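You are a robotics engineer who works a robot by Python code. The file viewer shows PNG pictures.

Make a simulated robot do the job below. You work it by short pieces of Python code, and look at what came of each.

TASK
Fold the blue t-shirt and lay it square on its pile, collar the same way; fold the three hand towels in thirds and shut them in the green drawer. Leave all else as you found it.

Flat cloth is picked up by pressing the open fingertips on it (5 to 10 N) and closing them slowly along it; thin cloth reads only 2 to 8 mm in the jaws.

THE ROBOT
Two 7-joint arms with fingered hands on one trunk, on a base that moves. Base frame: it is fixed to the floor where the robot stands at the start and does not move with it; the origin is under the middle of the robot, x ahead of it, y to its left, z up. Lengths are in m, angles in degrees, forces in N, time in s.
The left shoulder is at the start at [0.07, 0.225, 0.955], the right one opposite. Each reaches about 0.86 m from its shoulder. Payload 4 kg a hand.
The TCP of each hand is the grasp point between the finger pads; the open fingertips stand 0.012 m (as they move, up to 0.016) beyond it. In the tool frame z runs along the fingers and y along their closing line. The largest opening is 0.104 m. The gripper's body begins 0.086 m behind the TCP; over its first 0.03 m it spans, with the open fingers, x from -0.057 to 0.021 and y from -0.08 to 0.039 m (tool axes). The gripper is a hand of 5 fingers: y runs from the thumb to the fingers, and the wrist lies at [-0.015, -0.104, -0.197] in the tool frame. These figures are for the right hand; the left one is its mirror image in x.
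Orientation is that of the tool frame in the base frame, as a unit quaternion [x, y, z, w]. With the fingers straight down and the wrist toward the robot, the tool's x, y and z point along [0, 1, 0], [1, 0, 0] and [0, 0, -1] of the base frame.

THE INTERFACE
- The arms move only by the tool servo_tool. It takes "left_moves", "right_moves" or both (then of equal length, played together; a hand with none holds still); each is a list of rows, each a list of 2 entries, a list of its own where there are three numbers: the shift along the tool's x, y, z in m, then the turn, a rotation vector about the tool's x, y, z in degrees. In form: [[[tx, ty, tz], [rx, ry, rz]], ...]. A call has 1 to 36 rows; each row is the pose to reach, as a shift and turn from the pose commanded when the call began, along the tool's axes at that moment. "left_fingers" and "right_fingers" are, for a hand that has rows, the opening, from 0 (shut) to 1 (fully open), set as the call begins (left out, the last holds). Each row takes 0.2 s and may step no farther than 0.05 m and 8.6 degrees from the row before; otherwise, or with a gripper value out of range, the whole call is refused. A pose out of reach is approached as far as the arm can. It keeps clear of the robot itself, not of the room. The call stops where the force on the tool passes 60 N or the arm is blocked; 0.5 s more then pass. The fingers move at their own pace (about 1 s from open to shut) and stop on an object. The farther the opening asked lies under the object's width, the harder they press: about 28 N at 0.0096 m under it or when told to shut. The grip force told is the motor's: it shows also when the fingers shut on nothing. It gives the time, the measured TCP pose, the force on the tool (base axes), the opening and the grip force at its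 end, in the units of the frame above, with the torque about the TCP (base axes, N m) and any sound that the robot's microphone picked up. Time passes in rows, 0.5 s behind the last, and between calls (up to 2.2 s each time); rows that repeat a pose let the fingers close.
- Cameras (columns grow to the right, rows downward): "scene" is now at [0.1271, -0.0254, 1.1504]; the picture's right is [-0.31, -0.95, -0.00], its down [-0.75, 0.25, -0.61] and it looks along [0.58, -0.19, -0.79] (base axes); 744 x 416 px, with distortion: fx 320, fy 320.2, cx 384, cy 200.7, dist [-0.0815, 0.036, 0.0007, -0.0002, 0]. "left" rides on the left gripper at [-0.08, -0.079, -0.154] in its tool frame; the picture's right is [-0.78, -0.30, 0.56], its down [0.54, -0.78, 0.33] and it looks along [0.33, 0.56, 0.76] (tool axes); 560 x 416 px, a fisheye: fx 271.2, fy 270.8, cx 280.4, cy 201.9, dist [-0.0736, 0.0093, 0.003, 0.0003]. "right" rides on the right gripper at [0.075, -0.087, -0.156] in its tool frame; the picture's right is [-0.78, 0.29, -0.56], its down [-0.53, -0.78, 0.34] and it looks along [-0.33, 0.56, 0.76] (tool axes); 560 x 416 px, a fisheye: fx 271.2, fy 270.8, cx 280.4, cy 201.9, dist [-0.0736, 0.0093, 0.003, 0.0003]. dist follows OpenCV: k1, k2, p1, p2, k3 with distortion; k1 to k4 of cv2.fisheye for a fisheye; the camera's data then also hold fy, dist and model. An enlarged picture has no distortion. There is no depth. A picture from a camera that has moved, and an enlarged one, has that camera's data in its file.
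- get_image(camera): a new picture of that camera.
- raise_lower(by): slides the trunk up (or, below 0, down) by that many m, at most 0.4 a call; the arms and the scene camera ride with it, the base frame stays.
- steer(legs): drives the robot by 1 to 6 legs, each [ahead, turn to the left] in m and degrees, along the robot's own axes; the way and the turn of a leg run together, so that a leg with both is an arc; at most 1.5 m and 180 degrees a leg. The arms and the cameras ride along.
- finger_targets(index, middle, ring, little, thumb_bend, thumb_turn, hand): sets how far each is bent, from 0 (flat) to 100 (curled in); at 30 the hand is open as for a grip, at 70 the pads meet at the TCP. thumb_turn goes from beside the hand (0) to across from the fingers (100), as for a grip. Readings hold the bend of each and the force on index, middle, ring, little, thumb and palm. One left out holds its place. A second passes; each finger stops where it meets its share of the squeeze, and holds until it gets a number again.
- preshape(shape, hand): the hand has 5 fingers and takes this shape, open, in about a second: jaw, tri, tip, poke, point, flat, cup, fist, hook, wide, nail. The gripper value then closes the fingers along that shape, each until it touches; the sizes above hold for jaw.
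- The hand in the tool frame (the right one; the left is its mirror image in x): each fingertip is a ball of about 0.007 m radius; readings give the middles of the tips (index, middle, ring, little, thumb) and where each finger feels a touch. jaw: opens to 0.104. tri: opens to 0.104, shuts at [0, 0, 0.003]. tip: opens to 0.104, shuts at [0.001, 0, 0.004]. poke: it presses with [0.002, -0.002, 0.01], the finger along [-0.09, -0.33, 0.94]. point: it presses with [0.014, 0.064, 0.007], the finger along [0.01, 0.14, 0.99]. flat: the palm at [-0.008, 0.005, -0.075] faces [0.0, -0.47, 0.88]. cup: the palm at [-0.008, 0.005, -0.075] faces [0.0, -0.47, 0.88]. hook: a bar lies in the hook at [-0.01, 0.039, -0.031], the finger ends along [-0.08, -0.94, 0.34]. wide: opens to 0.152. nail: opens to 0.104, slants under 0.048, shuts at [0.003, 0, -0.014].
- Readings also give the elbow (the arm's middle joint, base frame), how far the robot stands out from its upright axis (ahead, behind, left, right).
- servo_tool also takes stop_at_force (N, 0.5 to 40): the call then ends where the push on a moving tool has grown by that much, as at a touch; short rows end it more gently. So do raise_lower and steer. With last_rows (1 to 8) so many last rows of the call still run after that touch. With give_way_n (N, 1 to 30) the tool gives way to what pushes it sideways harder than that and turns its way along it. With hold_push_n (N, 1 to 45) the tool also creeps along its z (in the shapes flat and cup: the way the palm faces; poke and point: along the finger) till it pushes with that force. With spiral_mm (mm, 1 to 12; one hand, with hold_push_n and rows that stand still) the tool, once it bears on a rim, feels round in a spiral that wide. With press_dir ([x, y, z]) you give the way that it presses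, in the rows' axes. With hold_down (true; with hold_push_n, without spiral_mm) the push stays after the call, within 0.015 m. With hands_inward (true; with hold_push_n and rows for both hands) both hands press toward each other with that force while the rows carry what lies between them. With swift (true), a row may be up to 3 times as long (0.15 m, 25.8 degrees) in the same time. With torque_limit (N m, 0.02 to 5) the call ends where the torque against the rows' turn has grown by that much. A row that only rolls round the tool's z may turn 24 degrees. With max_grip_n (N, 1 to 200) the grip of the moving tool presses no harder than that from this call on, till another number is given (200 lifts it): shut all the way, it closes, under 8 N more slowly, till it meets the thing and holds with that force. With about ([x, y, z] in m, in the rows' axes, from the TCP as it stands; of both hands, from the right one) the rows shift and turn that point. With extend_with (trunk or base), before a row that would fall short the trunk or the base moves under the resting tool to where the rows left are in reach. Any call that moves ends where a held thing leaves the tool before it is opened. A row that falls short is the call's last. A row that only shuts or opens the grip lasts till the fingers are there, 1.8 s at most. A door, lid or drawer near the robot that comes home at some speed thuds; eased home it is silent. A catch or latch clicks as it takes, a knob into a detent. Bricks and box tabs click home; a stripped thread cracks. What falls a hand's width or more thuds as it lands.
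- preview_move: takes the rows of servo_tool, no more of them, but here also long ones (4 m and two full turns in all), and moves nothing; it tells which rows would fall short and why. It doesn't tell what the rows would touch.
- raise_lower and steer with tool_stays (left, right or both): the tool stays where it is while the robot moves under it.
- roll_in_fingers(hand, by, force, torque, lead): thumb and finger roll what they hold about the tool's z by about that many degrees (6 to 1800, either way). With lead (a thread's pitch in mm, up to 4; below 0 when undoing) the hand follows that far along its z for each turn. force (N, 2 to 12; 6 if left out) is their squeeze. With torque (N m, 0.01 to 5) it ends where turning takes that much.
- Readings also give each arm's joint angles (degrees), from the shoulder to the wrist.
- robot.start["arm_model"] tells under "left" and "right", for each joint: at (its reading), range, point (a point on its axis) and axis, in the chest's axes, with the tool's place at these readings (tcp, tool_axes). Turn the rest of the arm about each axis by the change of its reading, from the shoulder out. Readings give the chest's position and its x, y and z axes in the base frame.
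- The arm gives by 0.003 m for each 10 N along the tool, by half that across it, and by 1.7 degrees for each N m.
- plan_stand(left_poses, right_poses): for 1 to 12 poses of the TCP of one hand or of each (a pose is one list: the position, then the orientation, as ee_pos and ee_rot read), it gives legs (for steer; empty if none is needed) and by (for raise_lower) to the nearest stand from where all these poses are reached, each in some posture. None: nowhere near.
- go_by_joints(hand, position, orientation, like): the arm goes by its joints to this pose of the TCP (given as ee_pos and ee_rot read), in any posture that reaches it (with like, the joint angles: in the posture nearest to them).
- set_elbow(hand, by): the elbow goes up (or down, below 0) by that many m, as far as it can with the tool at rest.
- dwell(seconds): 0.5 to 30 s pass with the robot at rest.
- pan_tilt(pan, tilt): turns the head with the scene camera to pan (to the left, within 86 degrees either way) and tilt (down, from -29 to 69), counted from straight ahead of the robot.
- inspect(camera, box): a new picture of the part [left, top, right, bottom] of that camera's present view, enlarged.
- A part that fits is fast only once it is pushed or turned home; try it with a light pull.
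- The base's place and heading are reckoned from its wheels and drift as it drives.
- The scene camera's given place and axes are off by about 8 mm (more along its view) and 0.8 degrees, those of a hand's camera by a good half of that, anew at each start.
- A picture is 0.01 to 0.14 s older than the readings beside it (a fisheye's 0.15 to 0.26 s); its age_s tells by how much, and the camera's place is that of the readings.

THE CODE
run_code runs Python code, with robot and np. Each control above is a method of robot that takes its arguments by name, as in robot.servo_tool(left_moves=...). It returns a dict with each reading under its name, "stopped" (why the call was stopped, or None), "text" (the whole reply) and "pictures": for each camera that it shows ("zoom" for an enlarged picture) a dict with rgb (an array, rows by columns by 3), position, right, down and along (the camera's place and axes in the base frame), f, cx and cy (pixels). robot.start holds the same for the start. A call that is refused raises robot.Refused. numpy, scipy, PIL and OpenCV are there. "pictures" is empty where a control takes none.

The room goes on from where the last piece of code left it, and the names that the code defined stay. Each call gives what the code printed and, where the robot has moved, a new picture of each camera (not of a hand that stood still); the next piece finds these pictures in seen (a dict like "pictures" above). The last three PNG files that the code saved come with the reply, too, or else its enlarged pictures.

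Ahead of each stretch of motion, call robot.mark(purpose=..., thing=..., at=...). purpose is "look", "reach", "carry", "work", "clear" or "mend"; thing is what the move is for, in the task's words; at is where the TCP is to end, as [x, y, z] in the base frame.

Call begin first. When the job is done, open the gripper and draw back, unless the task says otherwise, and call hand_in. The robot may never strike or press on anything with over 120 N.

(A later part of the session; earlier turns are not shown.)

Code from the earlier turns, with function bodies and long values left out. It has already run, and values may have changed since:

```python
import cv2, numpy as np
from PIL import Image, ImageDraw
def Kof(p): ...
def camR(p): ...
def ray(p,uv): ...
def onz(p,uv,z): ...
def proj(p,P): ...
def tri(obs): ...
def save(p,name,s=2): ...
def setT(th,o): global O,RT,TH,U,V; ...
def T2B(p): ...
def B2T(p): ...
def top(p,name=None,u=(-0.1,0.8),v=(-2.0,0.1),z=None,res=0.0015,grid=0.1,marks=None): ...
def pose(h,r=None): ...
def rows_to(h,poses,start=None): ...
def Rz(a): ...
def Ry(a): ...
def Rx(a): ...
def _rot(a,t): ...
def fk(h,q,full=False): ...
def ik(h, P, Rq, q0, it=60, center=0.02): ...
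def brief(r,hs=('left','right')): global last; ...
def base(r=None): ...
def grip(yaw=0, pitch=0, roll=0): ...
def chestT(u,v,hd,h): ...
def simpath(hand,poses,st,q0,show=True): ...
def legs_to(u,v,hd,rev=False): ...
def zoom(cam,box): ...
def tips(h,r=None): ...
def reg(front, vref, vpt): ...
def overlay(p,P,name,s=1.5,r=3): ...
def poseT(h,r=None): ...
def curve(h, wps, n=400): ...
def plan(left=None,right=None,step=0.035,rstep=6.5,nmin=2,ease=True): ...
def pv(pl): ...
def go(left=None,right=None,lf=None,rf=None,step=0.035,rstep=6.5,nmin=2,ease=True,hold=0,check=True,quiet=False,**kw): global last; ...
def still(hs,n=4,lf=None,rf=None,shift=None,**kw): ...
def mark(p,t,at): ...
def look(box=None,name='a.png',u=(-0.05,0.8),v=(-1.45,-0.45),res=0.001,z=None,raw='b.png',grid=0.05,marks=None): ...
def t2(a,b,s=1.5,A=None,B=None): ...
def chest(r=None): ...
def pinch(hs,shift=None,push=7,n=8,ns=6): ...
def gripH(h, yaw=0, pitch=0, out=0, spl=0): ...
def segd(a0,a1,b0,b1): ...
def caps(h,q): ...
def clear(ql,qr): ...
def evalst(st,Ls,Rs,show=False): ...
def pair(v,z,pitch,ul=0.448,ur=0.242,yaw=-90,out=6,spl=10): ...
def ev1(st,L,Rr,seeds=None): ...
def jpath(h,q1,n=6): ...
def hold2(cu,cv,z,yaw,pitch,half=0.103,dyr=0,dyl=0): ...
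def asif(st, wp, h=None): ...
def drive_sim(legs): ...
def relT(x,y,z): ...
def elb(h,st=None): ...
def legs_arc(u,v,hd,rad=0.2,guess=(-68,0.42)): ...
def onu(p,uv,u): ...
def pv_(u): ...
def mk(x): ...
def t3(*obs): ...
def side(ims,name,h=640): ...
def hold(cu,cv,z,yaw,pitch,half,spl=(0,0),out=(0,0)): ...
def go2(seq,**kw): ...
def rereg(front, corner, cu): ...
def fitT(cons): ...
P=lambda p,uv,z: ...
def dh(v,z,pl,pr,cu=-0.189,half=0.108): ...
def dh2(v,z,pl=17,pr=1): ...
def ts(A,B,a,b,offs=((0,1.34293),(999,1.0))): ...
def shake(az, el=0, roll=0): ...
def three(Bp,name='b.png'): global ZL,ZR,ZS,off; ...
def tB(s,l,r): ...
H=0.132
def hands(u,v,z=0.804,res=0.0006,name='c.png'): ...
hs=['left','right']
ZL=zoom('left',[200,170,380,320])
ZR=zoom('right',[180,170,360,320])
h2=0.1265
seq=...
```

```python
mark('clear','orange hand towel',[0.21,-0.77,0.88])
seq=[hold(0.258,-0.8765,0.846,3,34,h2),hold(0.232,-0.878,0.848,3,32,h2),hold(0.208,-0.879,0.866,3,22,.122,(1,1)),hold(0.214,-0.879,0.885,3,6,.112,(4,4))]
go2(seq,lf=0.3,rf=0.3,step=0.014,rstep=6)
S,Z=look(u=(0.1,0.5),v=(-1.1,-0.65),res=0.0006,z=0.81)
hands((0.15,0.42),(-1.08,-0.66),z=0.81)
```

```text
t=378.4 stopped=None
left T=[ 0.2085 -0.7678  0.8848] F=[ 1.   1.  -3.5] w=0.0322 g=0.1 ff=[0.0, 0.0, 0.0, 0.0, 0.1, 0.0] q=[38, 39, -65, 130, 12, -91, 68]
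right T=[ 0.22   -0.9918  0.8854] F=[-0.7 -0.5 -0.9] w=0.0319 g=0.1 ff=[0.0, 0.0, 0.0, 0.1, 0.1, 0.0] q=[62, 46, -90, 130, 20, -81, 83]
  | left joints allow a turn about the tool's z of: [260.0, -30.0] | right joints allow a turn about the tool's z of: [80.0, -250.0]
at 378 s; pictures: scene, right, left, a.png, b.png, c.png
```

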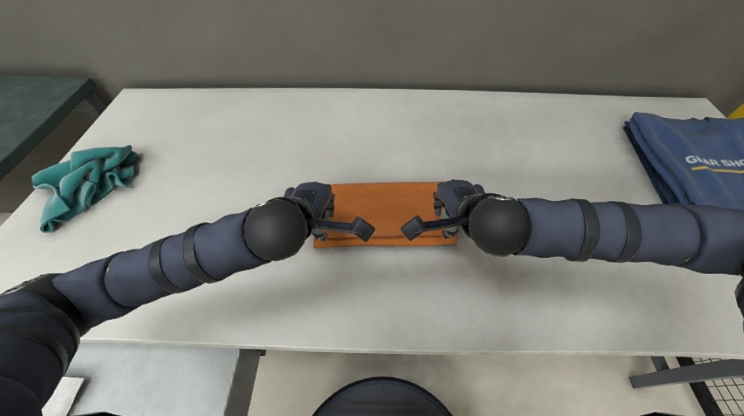

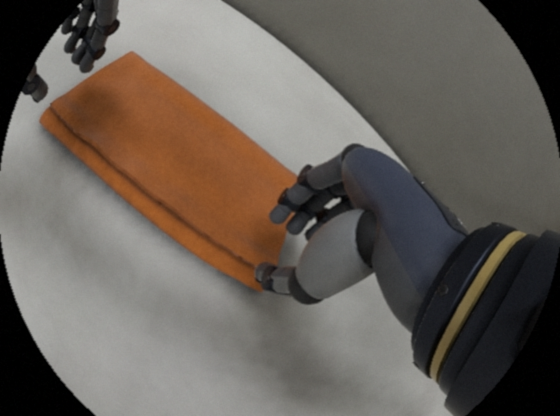

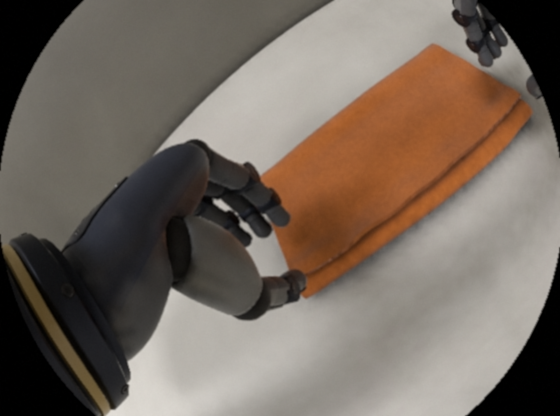

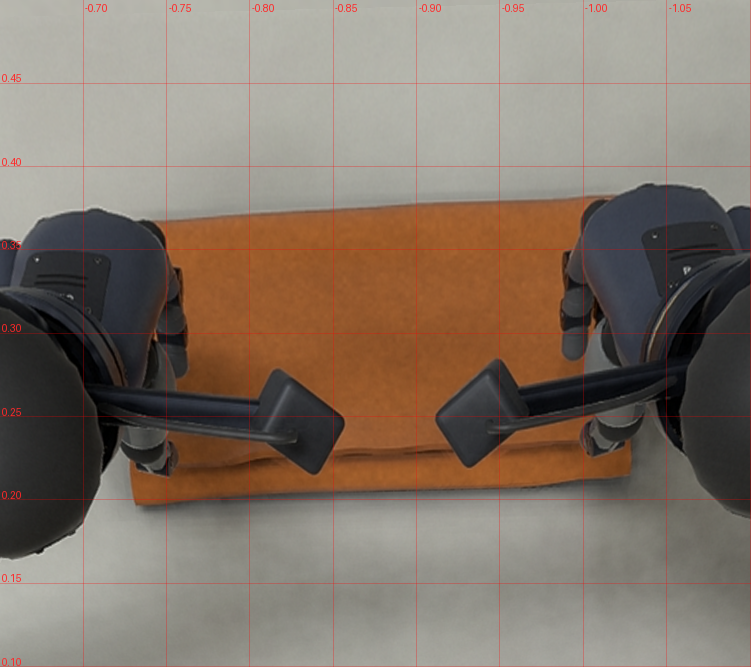

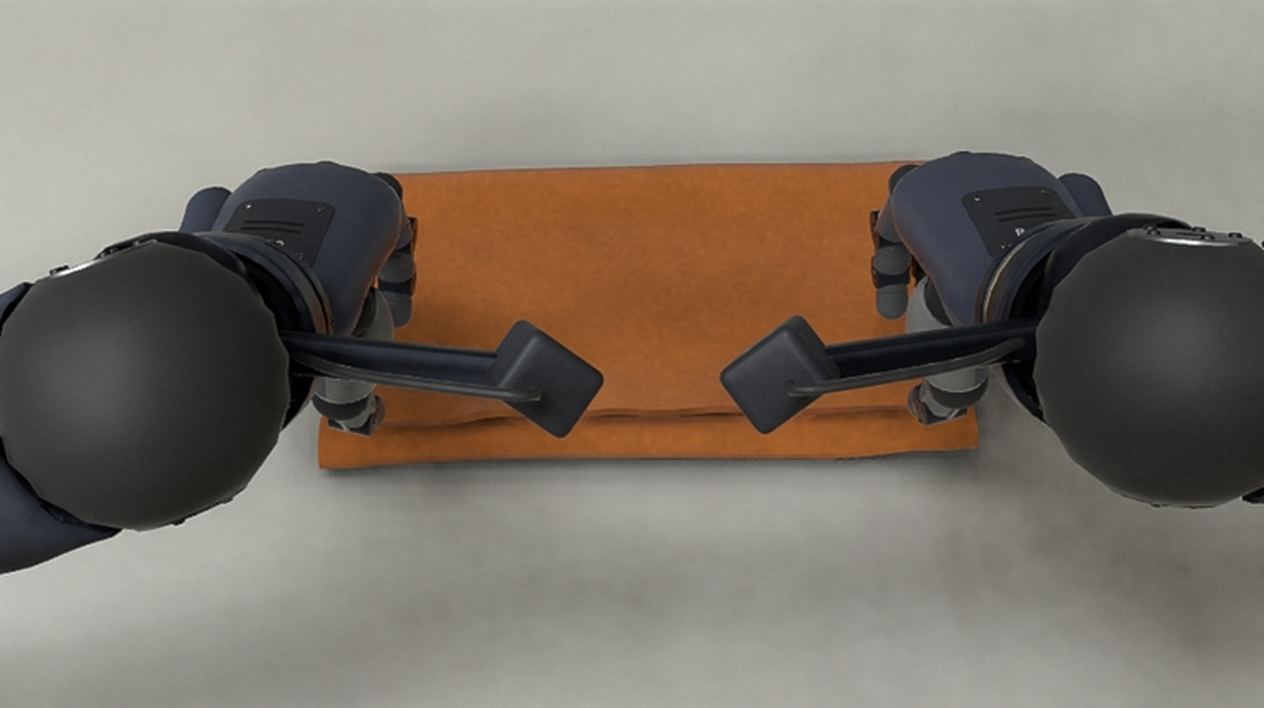

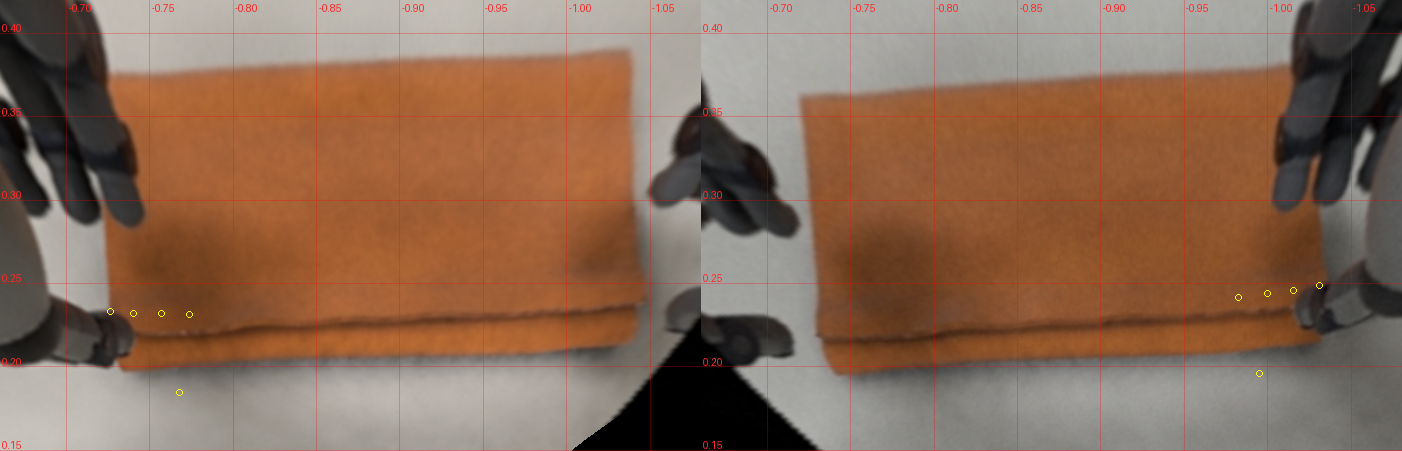

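```python
mark('reach','orange hand towel',[0.22,-0.77,0.824])
go2([hold(0.205+0.019,-0.879,0.825,3,4,.1085,(4,4))],lf=0.5,rf=0.5,step=0.015,quiet=True)
last=still(hs,n=6,hold_push_n=7)
last=pinch(hs,shift={'left':[0.022,0.001,0],'right':[0.022,0.001,0]})
ZL=zoom('left',[200,150,420,330]); ZR=zoom('right',[140,150,360,330]); side([ZL,ZR],'b.png',600);
```

```text
t=381.5 stopped=None
left T=[ 0.2195 -0.7704  0.8154] F=[-0.4  2.2  7. ] w=0.0512 g=0.1 ff=[0.1, 0.0, 0.1, 0.0, 0.0, 0.0] q=[34, 38, -68, 120, 6, -81, 70]
right T=[ 0.2291 -0.9871  0.8178] F=[ 1.5 -1.7  5.9] w=0.0518 g=0.0 ff=[0.0, 0.0, 0.0, 0.0, 0.0, 0.0] q=[57, 43, -93, 120, 14, -73, 85]
  | left joints allow a turn about the tool's z of: [250.0, -50.0] | right joints allow a turn about the tool's z of: [100.0, -60.0]
t=383.6 stopped=None
left T=[ 0.2423 -0.7705  0.8186] F=[ 3.5 -0.7  7.4] w=0.0054 g=7.3 ff=[0.0, 0.1, 0.0, 0.1, 0.0, 0.0] q=[36, 37, -67, 117, 9, -79, 68]
right T=[ 0.2527 -0.9847  0.8203] F=[ 2.1 -0.   9.2] w=0.0015 g=0.1 ff=[0.0, 0.0, 0.0, 0.0, 0.0, 0.0] q=[58, 42, -92, 116, 17, -71, 82]
  | left joints allow a turn about the tool's z of: [240.0, -50.0] | right joints allow a turn about the tool's z of: [100.0, -60.0]
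at 384 s; pictures: scene, right, left, b.png
```

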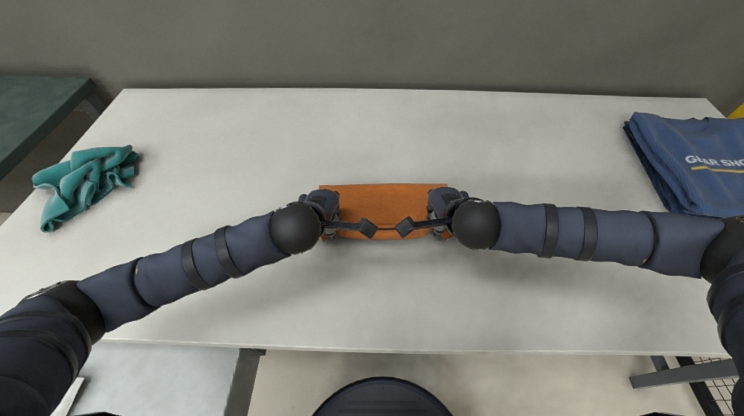

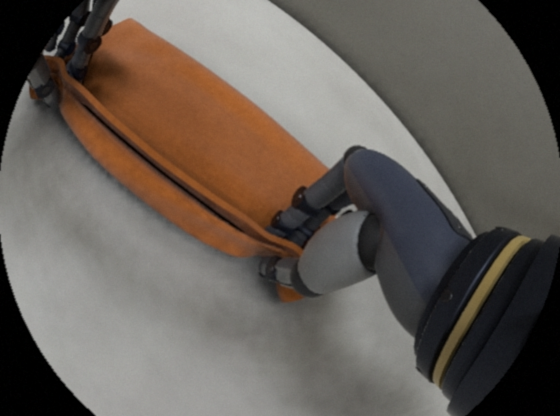

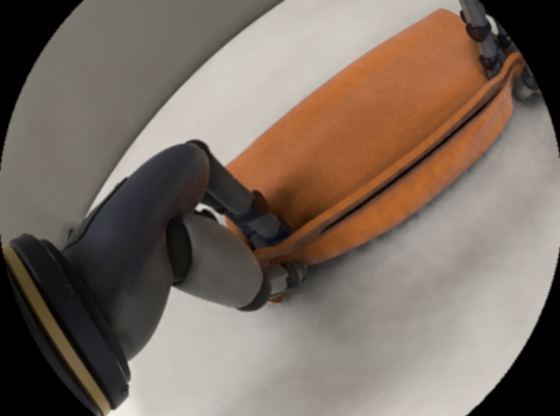

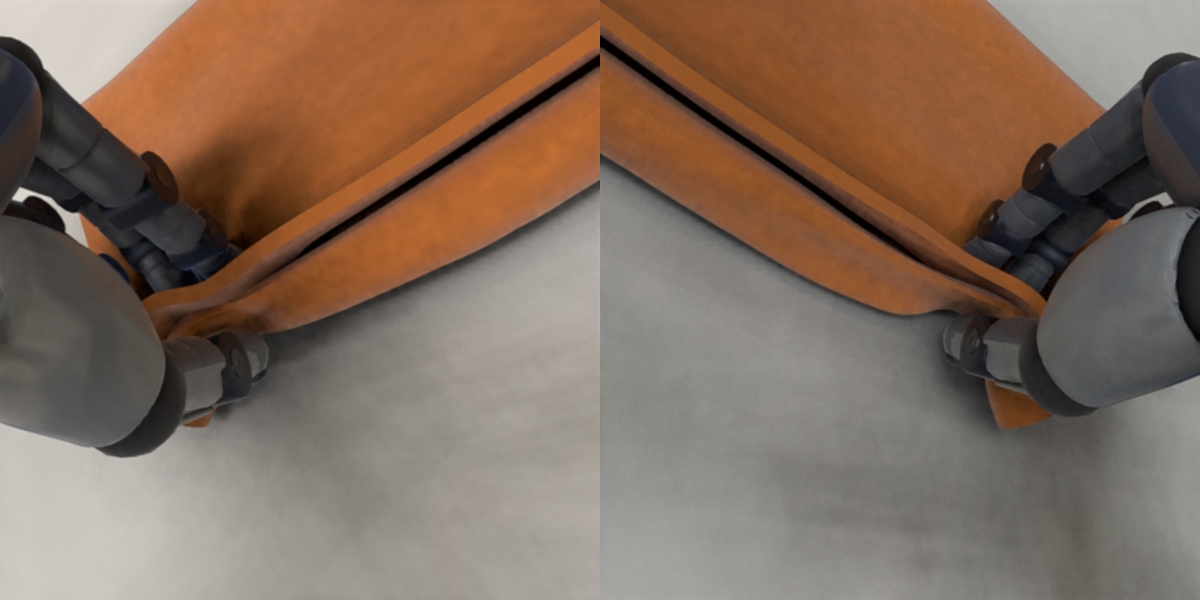

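```python
mark('carry','orange hand towel',[-0.297,-0.46,0.667])
seq=[hold(0.252,-0.879,0.87,3,4,.108,(4,4)),hold(0.24,-0.895,0.95,2,0,.108,(4,4)),hold(0.19,-0.925,1.0,1.2,-8,.108,(4,4))]
go2(seq,lf=0,rf=0,max_grip_n=28,step=0.025)
ZL=zoom('left',[250,100,500,330]); ZR=zoom('right',[60,100,310,330]); side([ZL,ZR],'b.png',600);
```

```text
t=386.9 stopped=None
left T=[ 0.1891 -0.8157  0.9949] F=[-0.3 -0.8 -2.8] w=0.0000 g=27.8 ff=[0.0, 0.0, 0.0, 0.0, 0.0, 0.0] q=[62, 28, -61, 128, 48, -111, 75]
right T=[ 0.1921 -1.0325  0.9946] F=[ 0.1 -0.  -0.7] w=0.0000 g=28.2 ff=[0.0, 0.0, 0.1, 0.1, 0.0, 0.0] q=[77, 52, -76, 134, 59, -91, 75]
  | left joints allow a turn about the tool's z of: [240.0, -130.0] | right joints allow a turn about the tool's z of: [100.0, -240.0]
at 388 s; pictures: scene, right, left, b.png
```

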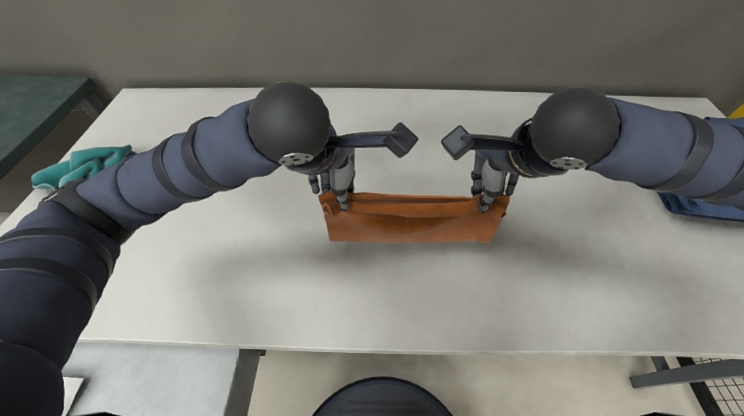

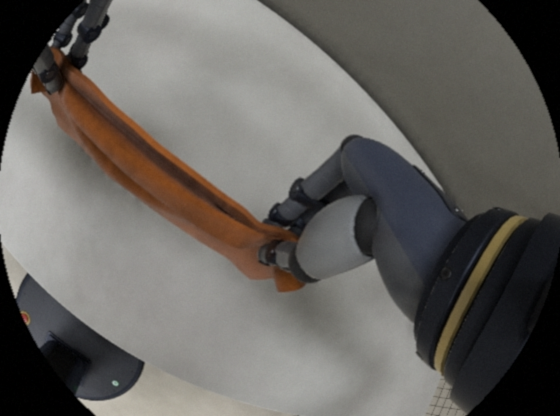

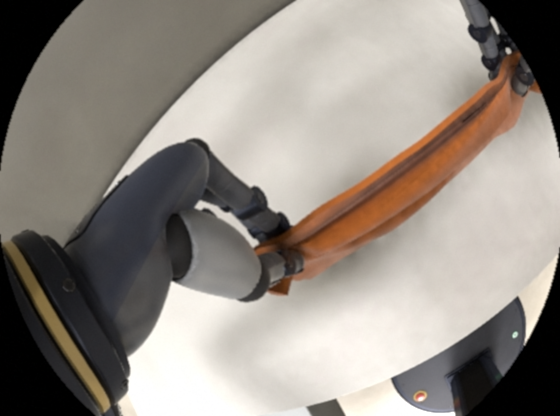

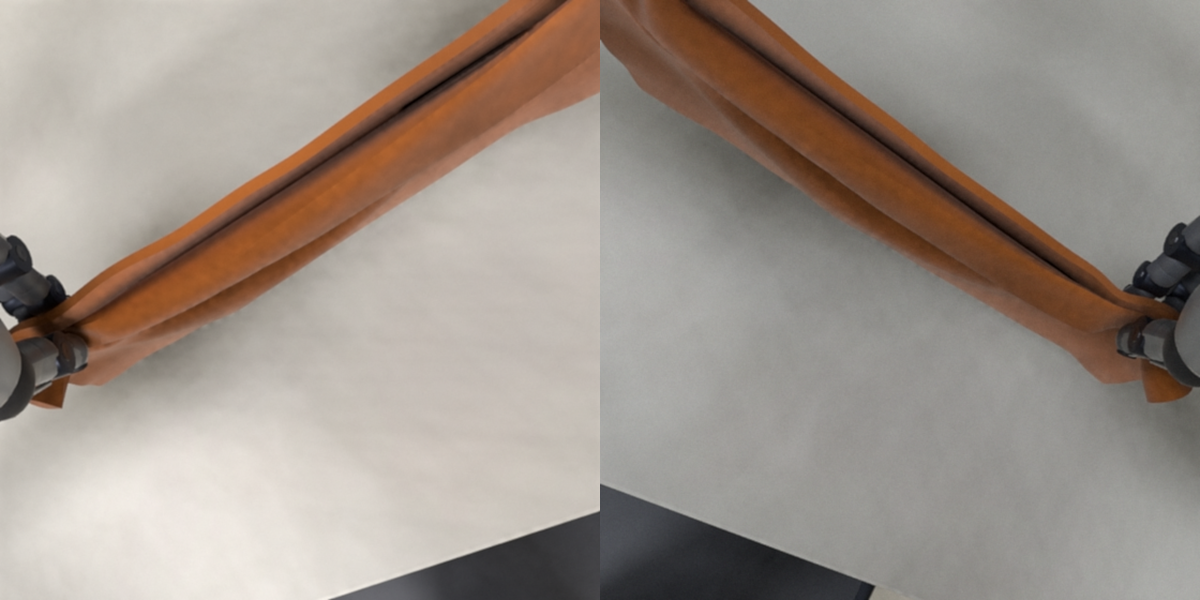

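```python
r=robot.steer(legs=[[0.0,float(91-base()[2])]]); last=r; brief(r,('left','right')); print(base())
S=robot.get_image(camera='scene')['pictures']['scene']; save(S,'a.png',1.8)
top([S],'b.png',u=(-0.45,0.15),v=(-0.7,0.05),res=0.0009,z=0.745,grid=0.05);
```

```text
t=392.7 stopped=None
left T=[-0.3045 -0.4618  0.9944] F=[ 1.6  0.9 -4.6] w=0.0000 g=28.0 ff=[0.0, 0.1, 0.0, 0.0, 0.1, 0.0] q=[62, 28, -61, 128, 48, -110, 75]
right T=[-0.0876 -0.4593  0.9942] F=[-0.8 -0.7 -0.7] w=0.0000 g=27.7 ff=[0.1, 0.1, 0.0, 0.0, 0.0, 0.0] q=[76, 52, -75, 134, 59, -91, 75]
[-0.2357 -0.8848 90.9373]
at 393 s; pictures: scene, right, left, a.png, b.png
```

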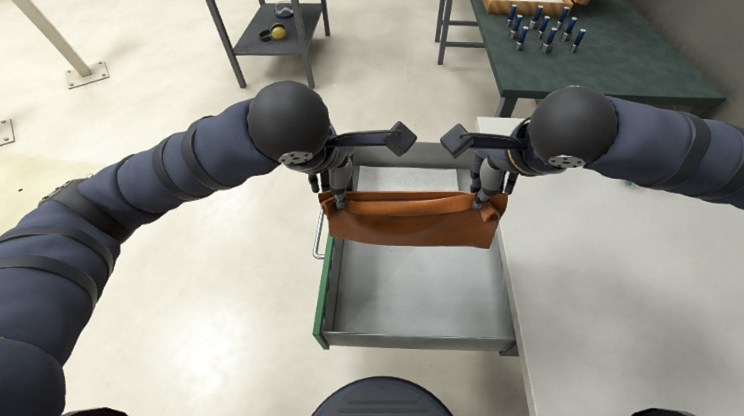

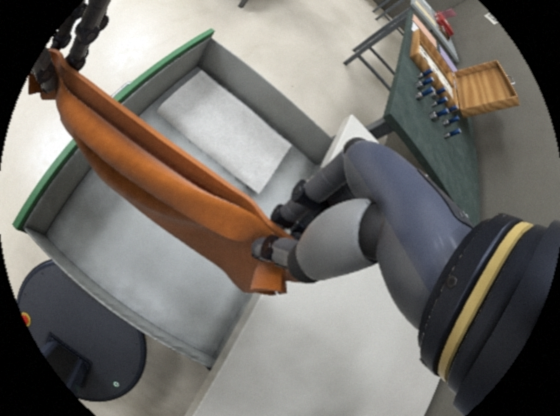

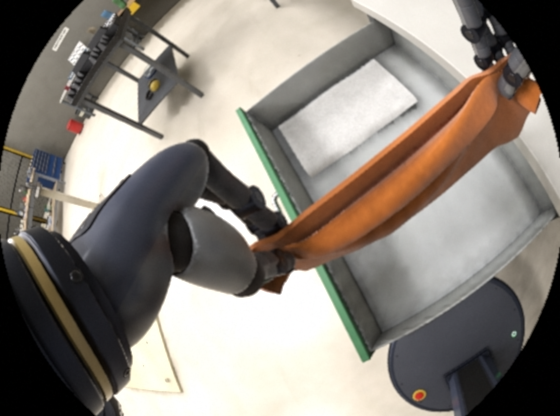

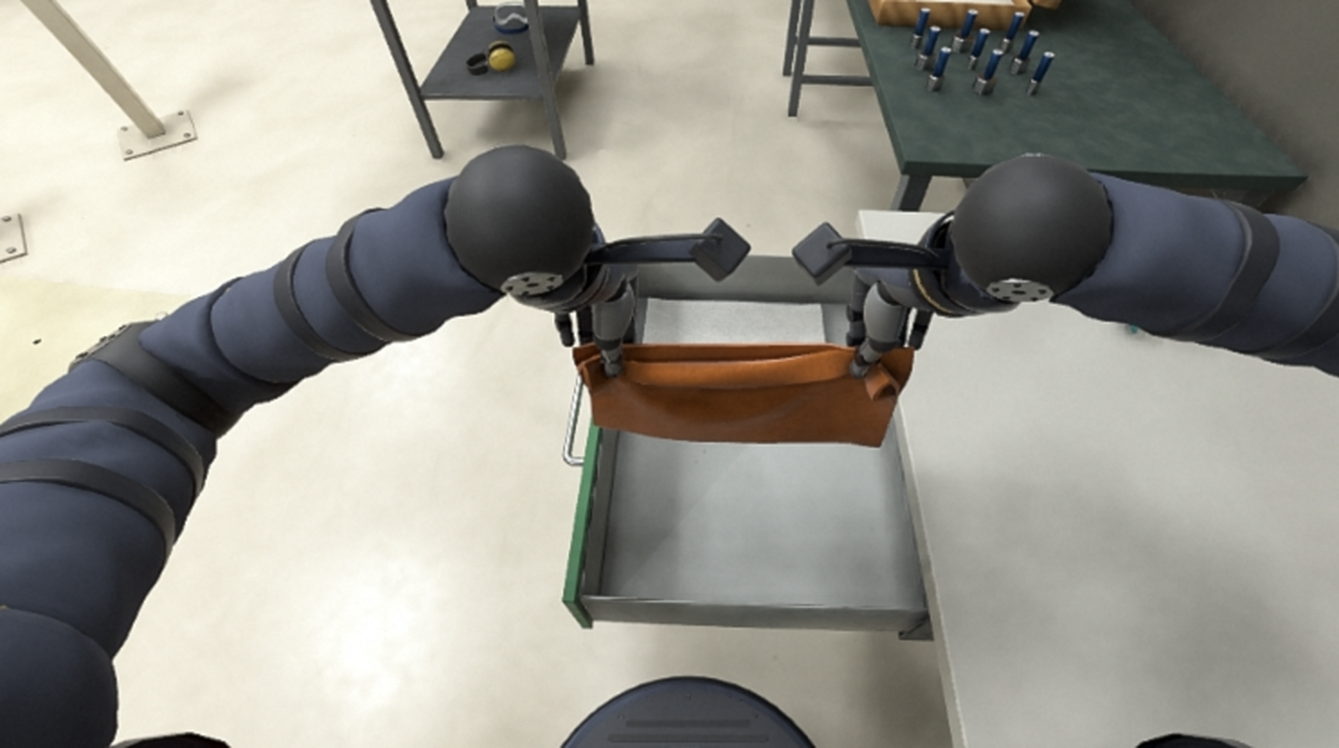

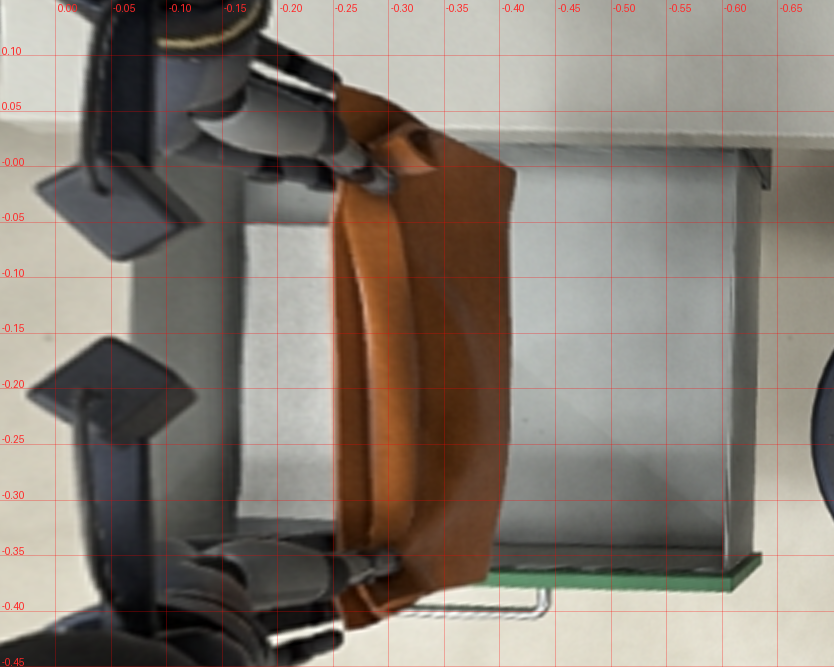

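```python
Za=zoom('scene',[300,300,380,360]);Zb=zoom('scene',[480,320,560,410]);Zc=zoom('scene',[455,100,515,140])
off=side([Za,Zb],'a.png',520); save(Zc,'b.png',1);print(off)
```

```text
[(0, 1.2470023980815348), (927, 1.2470023980815348)]
at 393 s; pictures: a.png, b.png
```

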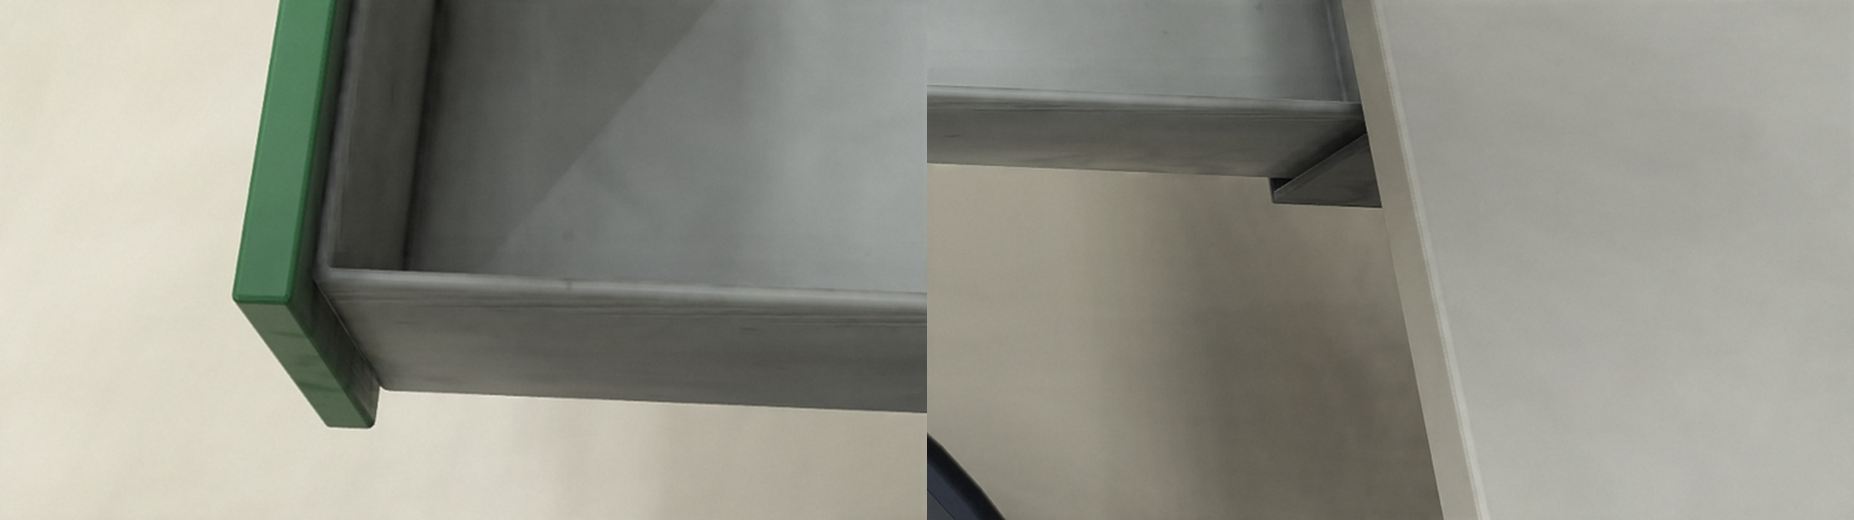

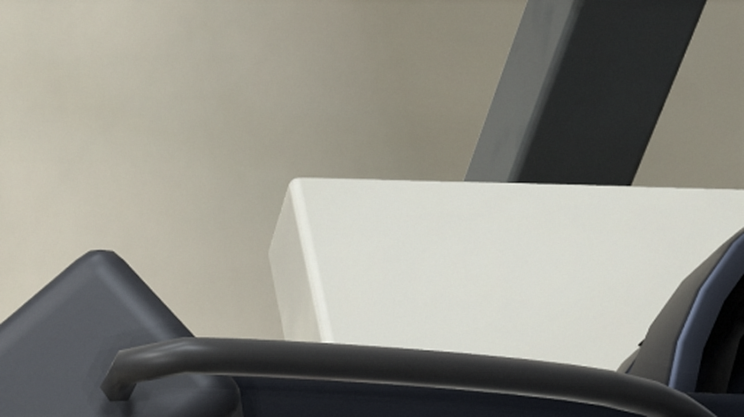

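```python
k=1.2470
c1=P(Zc,(291,178),0.8); e1=P(Zb,((1478-927)/k,515/k),0.8); r1=P(Za,(318/k,280/k),0.745); r2=P(Zb,((1360-927)/k,112/k),0.745)
print([B2T(x).round(3) for x in (c1,e1,r1,r2)])
fitT([(c1,0,0),(e1,0,None),(r1,-0.367,-0.596),(r2,None,-0.596)])
print([B2T(x).round(3) for x in (c1,e1,r1,r2)], 'inner rim',B2T(P(Za,(332/k,268/k),0.745)).round(3))
print(poseT('left')[0],poseT('right')[0])
L=robot.get_image(camera='left')['pictures']['left']; Rr=robot.get_image(camera='right')['pictures']['right']
print('hand cams rim',t3((L,(375,348),1),(Rr,(24,231),1)), 'green', t3((L,(366,360),1),(Rr,(15,226),1)))
print('packet low corners',t3((S,(594,424),1.8),(Rr,(79,165),1)), t3((S,(880,446),1.8),(Rr,(243,292),1)))
st=(*base(),chest()[0][2]-0.9549)
seq=[dh(-0.53,0.92,-10,-20),dh(-0.562,0.85,-14,-28),dh(-0.565,0.79,-16,-30),dh(-0.545,0.745,-17,-31),dh(-0.505,0.70,-19,-33),dh(-0.46,0.675,-21,-35)]
pl=plan([s[0] for s in seq],[s[1] for s in seq],0.025)
o=simpath('left',[(B2T(p),q) for p,q in pl['left']],st,last['left_joint angles'],show=False)
o2=simpath('right',[(B2T(p),q) for p,q in pl['right']],st,last['right_joint angles'],show=False)
c,rc=chestT(*st)
for a,b,x,y in list(zip(o,o2,pl['left'],pl['right']))[::2]:
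    cl=x[0]+x[1].apply([-0.08,-0.079,-0.154]); cr=y[0]+y[1].apply([0.075,-0.087,-0.156]); pts=B2T(rc.apply(fk('right',b[0],True)[2])+c)
    print(a[0].round(),b[0].round(),round(max(a[1],b[1]),3),np.round(clear(a[0],b[0]),3),'cams %.3f'%(np.linalg.norm(cl-cr)),pts[3].round(2),pts[5].round(2))
print(pv(pl))
```

```text
[array([ 0.022, -0.016,  0.8  ]), array([ 0.004, -0.735,  0.8  ]), array([-0.362, -0.605,  0.745]), array([ 0.017, -0.614,  0.745])]
turn -1.41 res [ 0.001  0.001  0.001 -0.002 -0.    -0.001]
base [-0.2353 -0.8733 92.3444]
[array([0.001, 0.001, 0.8  ]), array([ 0.001, -0.718,  0.8  ]), array([-0.369, -0.596,  0.745]), array([ 0.011, -0.597,  0.745])] inner rim [-0.366 -0.594  0.745]
[-0.3144 -0.4522  0.9944] [-0.0977 -0.4444  0.9942]
hand cams rim (array([-0.3644, -0.6052,  0.7318]), [0.0035, 0.0035]) green (array([-0.3909, -0.6184,  0.722 ]), [0.0003, 0.0003])
packet low corners (array([-0.3301, -0.4577,  0.8506]), [0.0329, 0.0329]) (array([-0.064 , -0.4761,  0.8962]), [0.0019, 0.0019])
[ 86.  34. -88. 130.  59. -92.  91.] [ 84.  54. -85. 136.  61. -87.  79.] 0.0 [0.014 0.169] cams 0.071 [ 0.23 -0.58  1.19] [-0.07 -0.52  1.2 ]
[  93.   30. -101.  135.   58.  -86.  103.] [ 85.  56. -93. 140.  61. -86.  86.] 0.0 [0.013 0.138] cams 0.069 [ 0.24 -0.58  1.19] [-0.07 -0.55  1.18]
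[  88.   28. -105.  137.   51.  -88.  108.] [ 81.  56. -96. 142.  59. -85.  90.] 0.0 [0.017 0.117] cams 0.071 [ 0.24 -0.59  1.17] [-0.07 -0.56  1.14]
[  81.   27. -108.  137.   44.  -89.  110.] [ 74.  56. -99. 140.  55. -83.  90.] 0.0 [0.021 0.115] cams 0.074 [ 0.24 -0.59  1.15] [-0.07 -0.57  1.1 ]
[  68.   29. -106.  133.   36.  -89.  105.] [ 64.  55. -96. 135.  51. -81.  87.] 0.0 [0.024 0.133] cams 0.077 [ 0.24 -0.6   1.11] [-0.07 -0.56  1.06]
[  56.   31. -102.  127.   28.  -88.   97.] [ 54.  53. -94. 129.  45. -78.  84.] 0.0 [0.024 0.163] cams 0.077 [ 0.23 -0.61  1.08] [-0.07 -0.56  1.01]
[ 47.  31. -96. 118.  25. -82.  88.] [ 49.  50. -91. 119.  44. -74.  78.] 0.0 [0.024 0.204] cams 0.077 [ 0.22 -0.61  1.06] [-0.07 -0.53  0.96]
[ 44.  29. -91. 107.  26. -76.  81.] [ 47.  46. -89. 107.  47. -70.  71.] 0.0 [0.024 0.238] cams 0.077 [ 0.2  -0.61  1.04] [-0.07 -0.49  0.93]
[ 44.  26. -89.  95.  31. -70.  74.] [ 47.  40. -88.  94.  52. -67.  63.] 0.0 [0.024 0.258] cams 0.077 [ 0.18 -0.59  1.03] [-0.07 -0.44  0.9 ]
['every row is in reach']
at 393 s; pictures: scene
```

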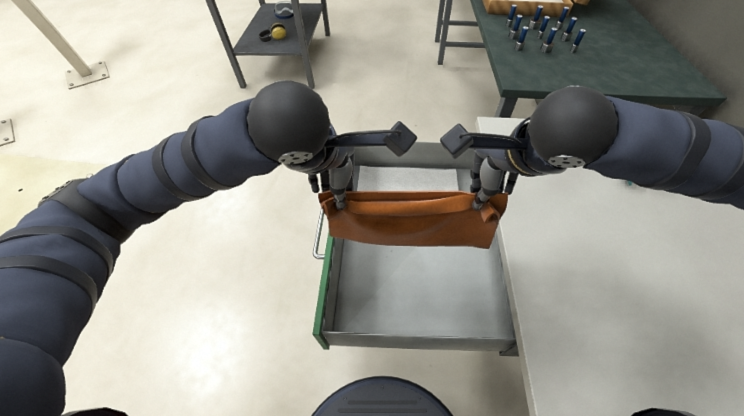

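```python
mark('carry','orange hand towel',[-0.297,-0.46,0.675])
seq=[dh(-0.505,0.94,-10,-19),dh(-0.548,0.865,-14,-27),dh(-0.556,0.81,-16,-30)]
go2(seq,step=0.025)
S=robot.get_image(camera='scene')['pictures']['scene']; L=robot.get_image(camera='left')['pictures']['left']; Rr=robot.get_image(camera='right')['pictures']['right']
ZS=zoom('scene',[280,230,560,390]); save(ZS,'a.png',1.7); side([L,Rr],'b.png',680);
```

```text
t=395.9 stopped=None
left T=[-0.2964 -0.5557  0.8104] F=[ 0.2  1.3 -3.5] w=0.0000 g=28.2 ff=[0.1, 0.1, 0.1, 0.0, 0.0, 0.0] q=[51, 32, -91, 129, 29, -93, 90]
right T=[-0.0814 -0.5564  0.8096] F=[1.3 0.9 0.5] w=0.0000 g=27.8 ff=[0.0, 0.0, 0.0, 0.0, 0.1, 0.0] q=[55, 54, -90, 130, 48, -81, 82]
  | left joints allow a turn about the tool's z of: [250.0, -80.0] | right joints allow a turn about the tool's z of: [90.0, -240.0]
at 397 s; pictures: scene, right, left, a.png, b.png
```

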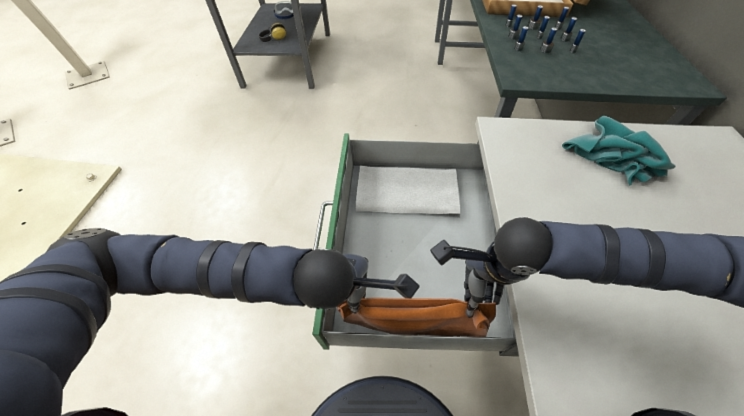

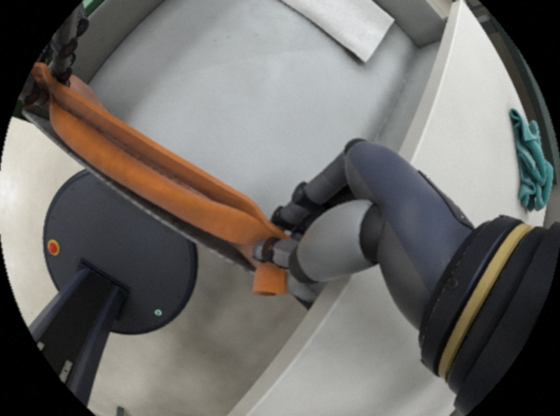

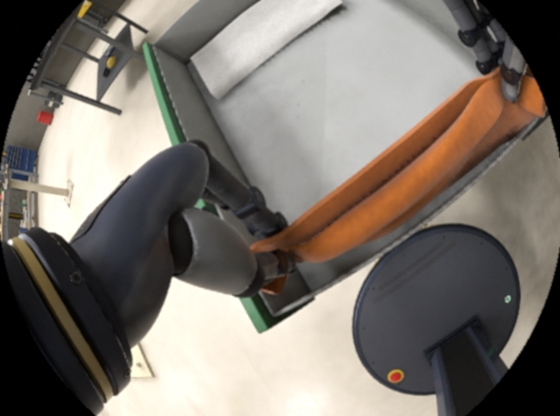

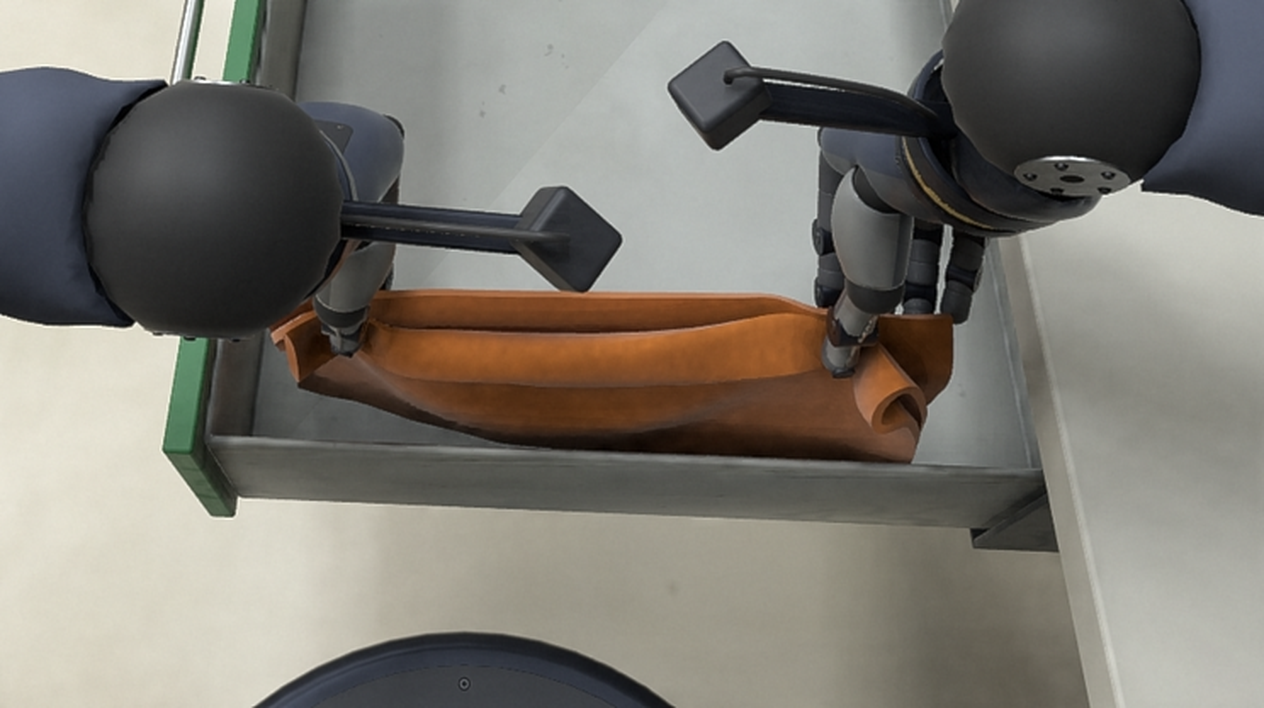

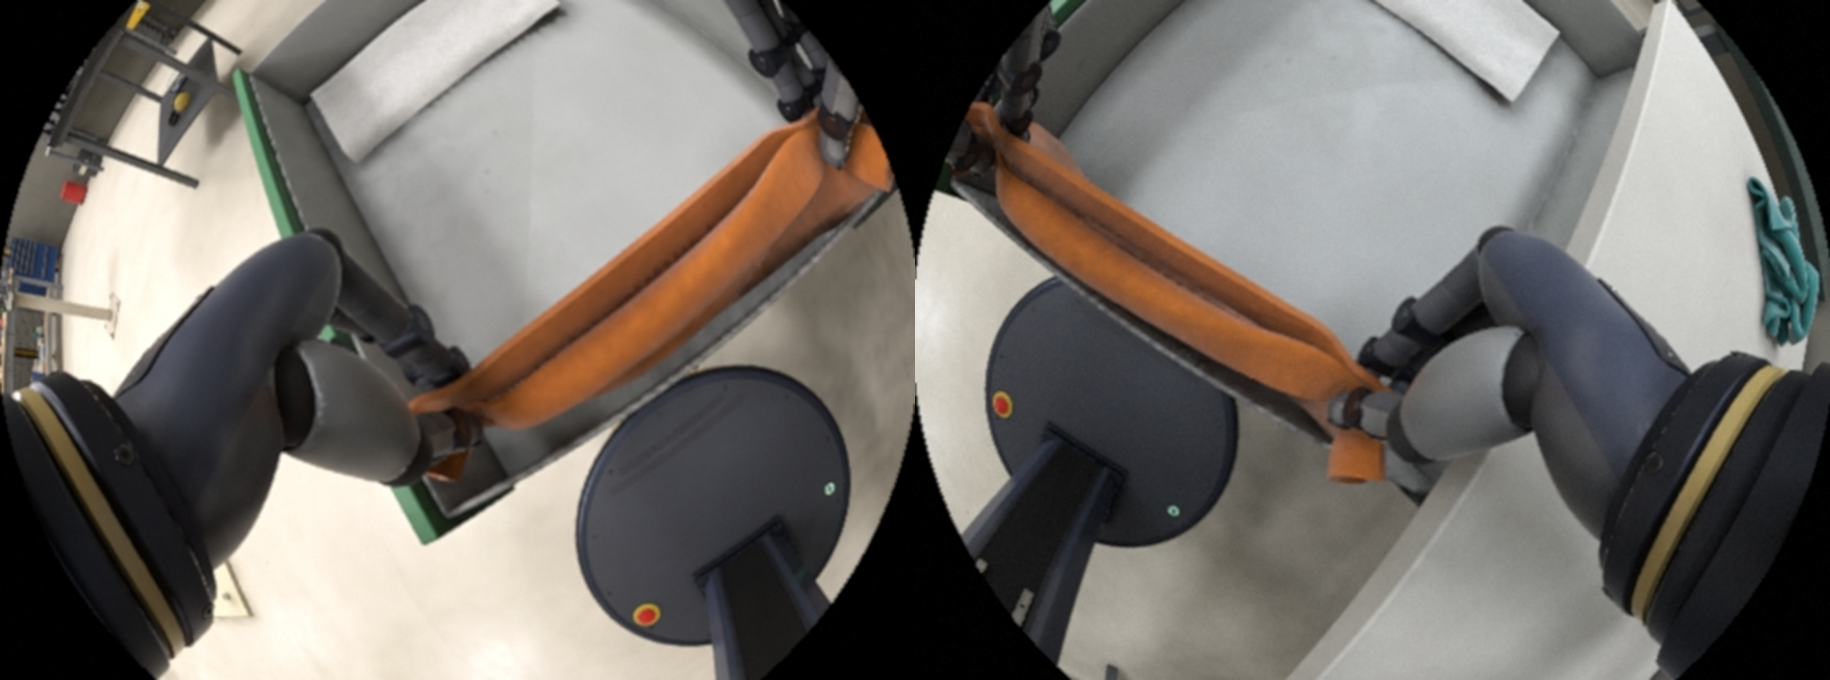

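```python
for p in [(300,386),(420,424),(520,444),(912,462)]: print([B2T(P(ZS,np.array(p)/1.7,z)).round(3) for z in (0.665,0.70)])
Zt2=zoom('scene',[552,105,685,195]); save(Zt2,'a.png',1.8)
top([Zt2],'b.png',u=(0.15,0.55),v=(-0.32,0.08),res=0.0005,z=0.82,grid=0.05);
```

```text
[array([-0.339, -0.548,  0.665]), array([-0.335, -0.558,  0.7  ])]
[array([-0.275, -0.565,  0.665]), array([-0.273, -0.574,  0.7  ])]
[array([-0.223, -0.573,  0.665]), array([-0.224, -0.581,  0.7  ])]
[array([-0.023, -0.574,  0.665]), array([-0.034, -0.582,  0.7  ])]
at 398 s; pictures: a.png, b.png
```

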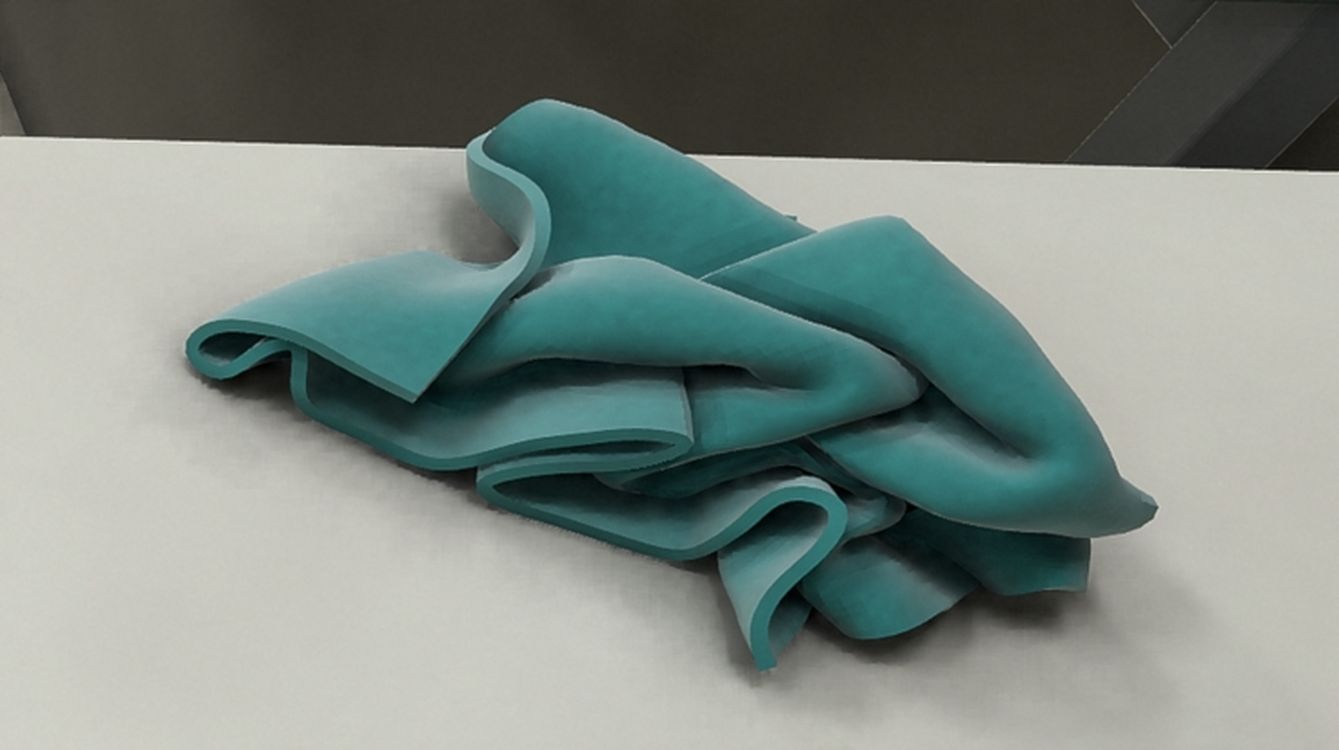

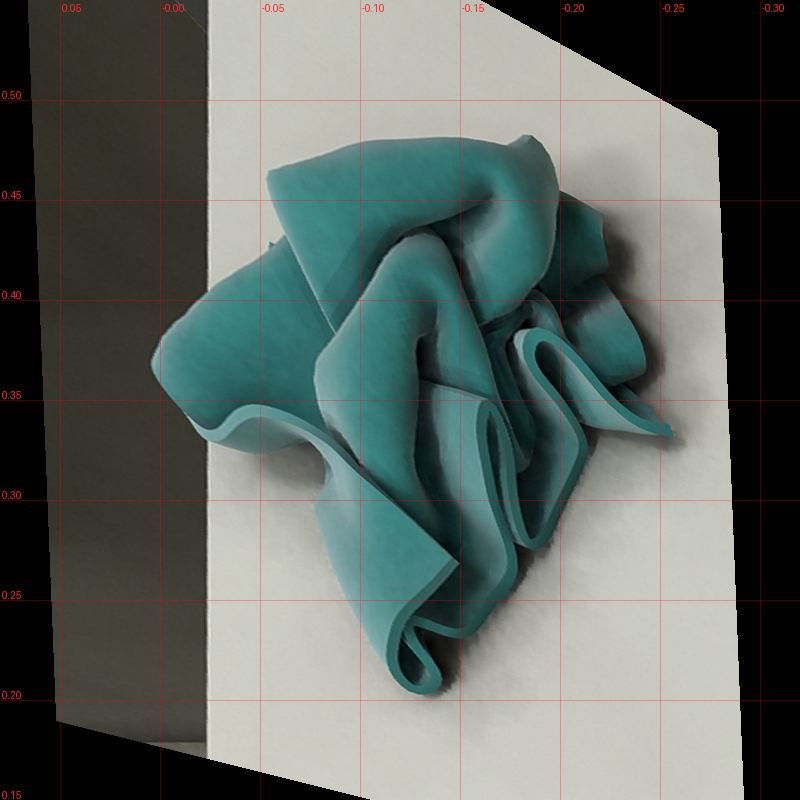

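```python
def dh3(vl,vr,z,pl,pr,cu=-0.189,half=0.108): return (([cu-half,vl,z],gripH('left',90,pl,0,3)),([cu+half,vr,z],gripH('right',90,pr,0,0)))
seq=[dh3(-0.578,-0.564,0.795,-20,-32),dh3(-0.572,-0.560,0.77,-20,-33),dh3(-0.550,-0.543,0.738,-21,-34),dh3(-0.512,-0.509,0.70,-22,-35),dh3(-0.470,-0.470,0.677,-23,-36)]
go2(seq,step=0.018,stop_at_force=15)
S=robot.get_image(camera='scene')['pictures']['scene']; L=robot.get_image(camera='left')['pictures']['left']; Rr=robot.get_image(camera='right')['pictures']['right']
ZS=zoom('scene',[280,200,560,360]); save(ZS,'a.png',1.7)
hands((-0.4,0.05),(-0.65,-0.35),z=0.655)
```

```text
t=405.8 stopped=None
left T=[-0.2974 -0.4698  0.6767] F=[ 4.2  0.3 -0.9] w=0.0000 g=28.0 ff=[0.0, 0.0, 0.1, 0.1, 0.1, 0.0] q=[48, 25, -92, 92, 36, -68, 74]
right T=[-0.0807 -0.4711  0.6772] F=[-0.5 -2.   0. ] w=0.0000 g=28.1 ff=[0.0, 0.0, 0.0, 0.0, 0.0, 0.1] q=[50, 39, -91, 91, 56, -66, 62]
  | left joints allow a turn about the tool's z of: [130.0, -110.0] | right joints allow a turn about the tool's z of: [120.0, -110.0]
at 406 s; pictures: scene, right, left, a.png, c.png
```

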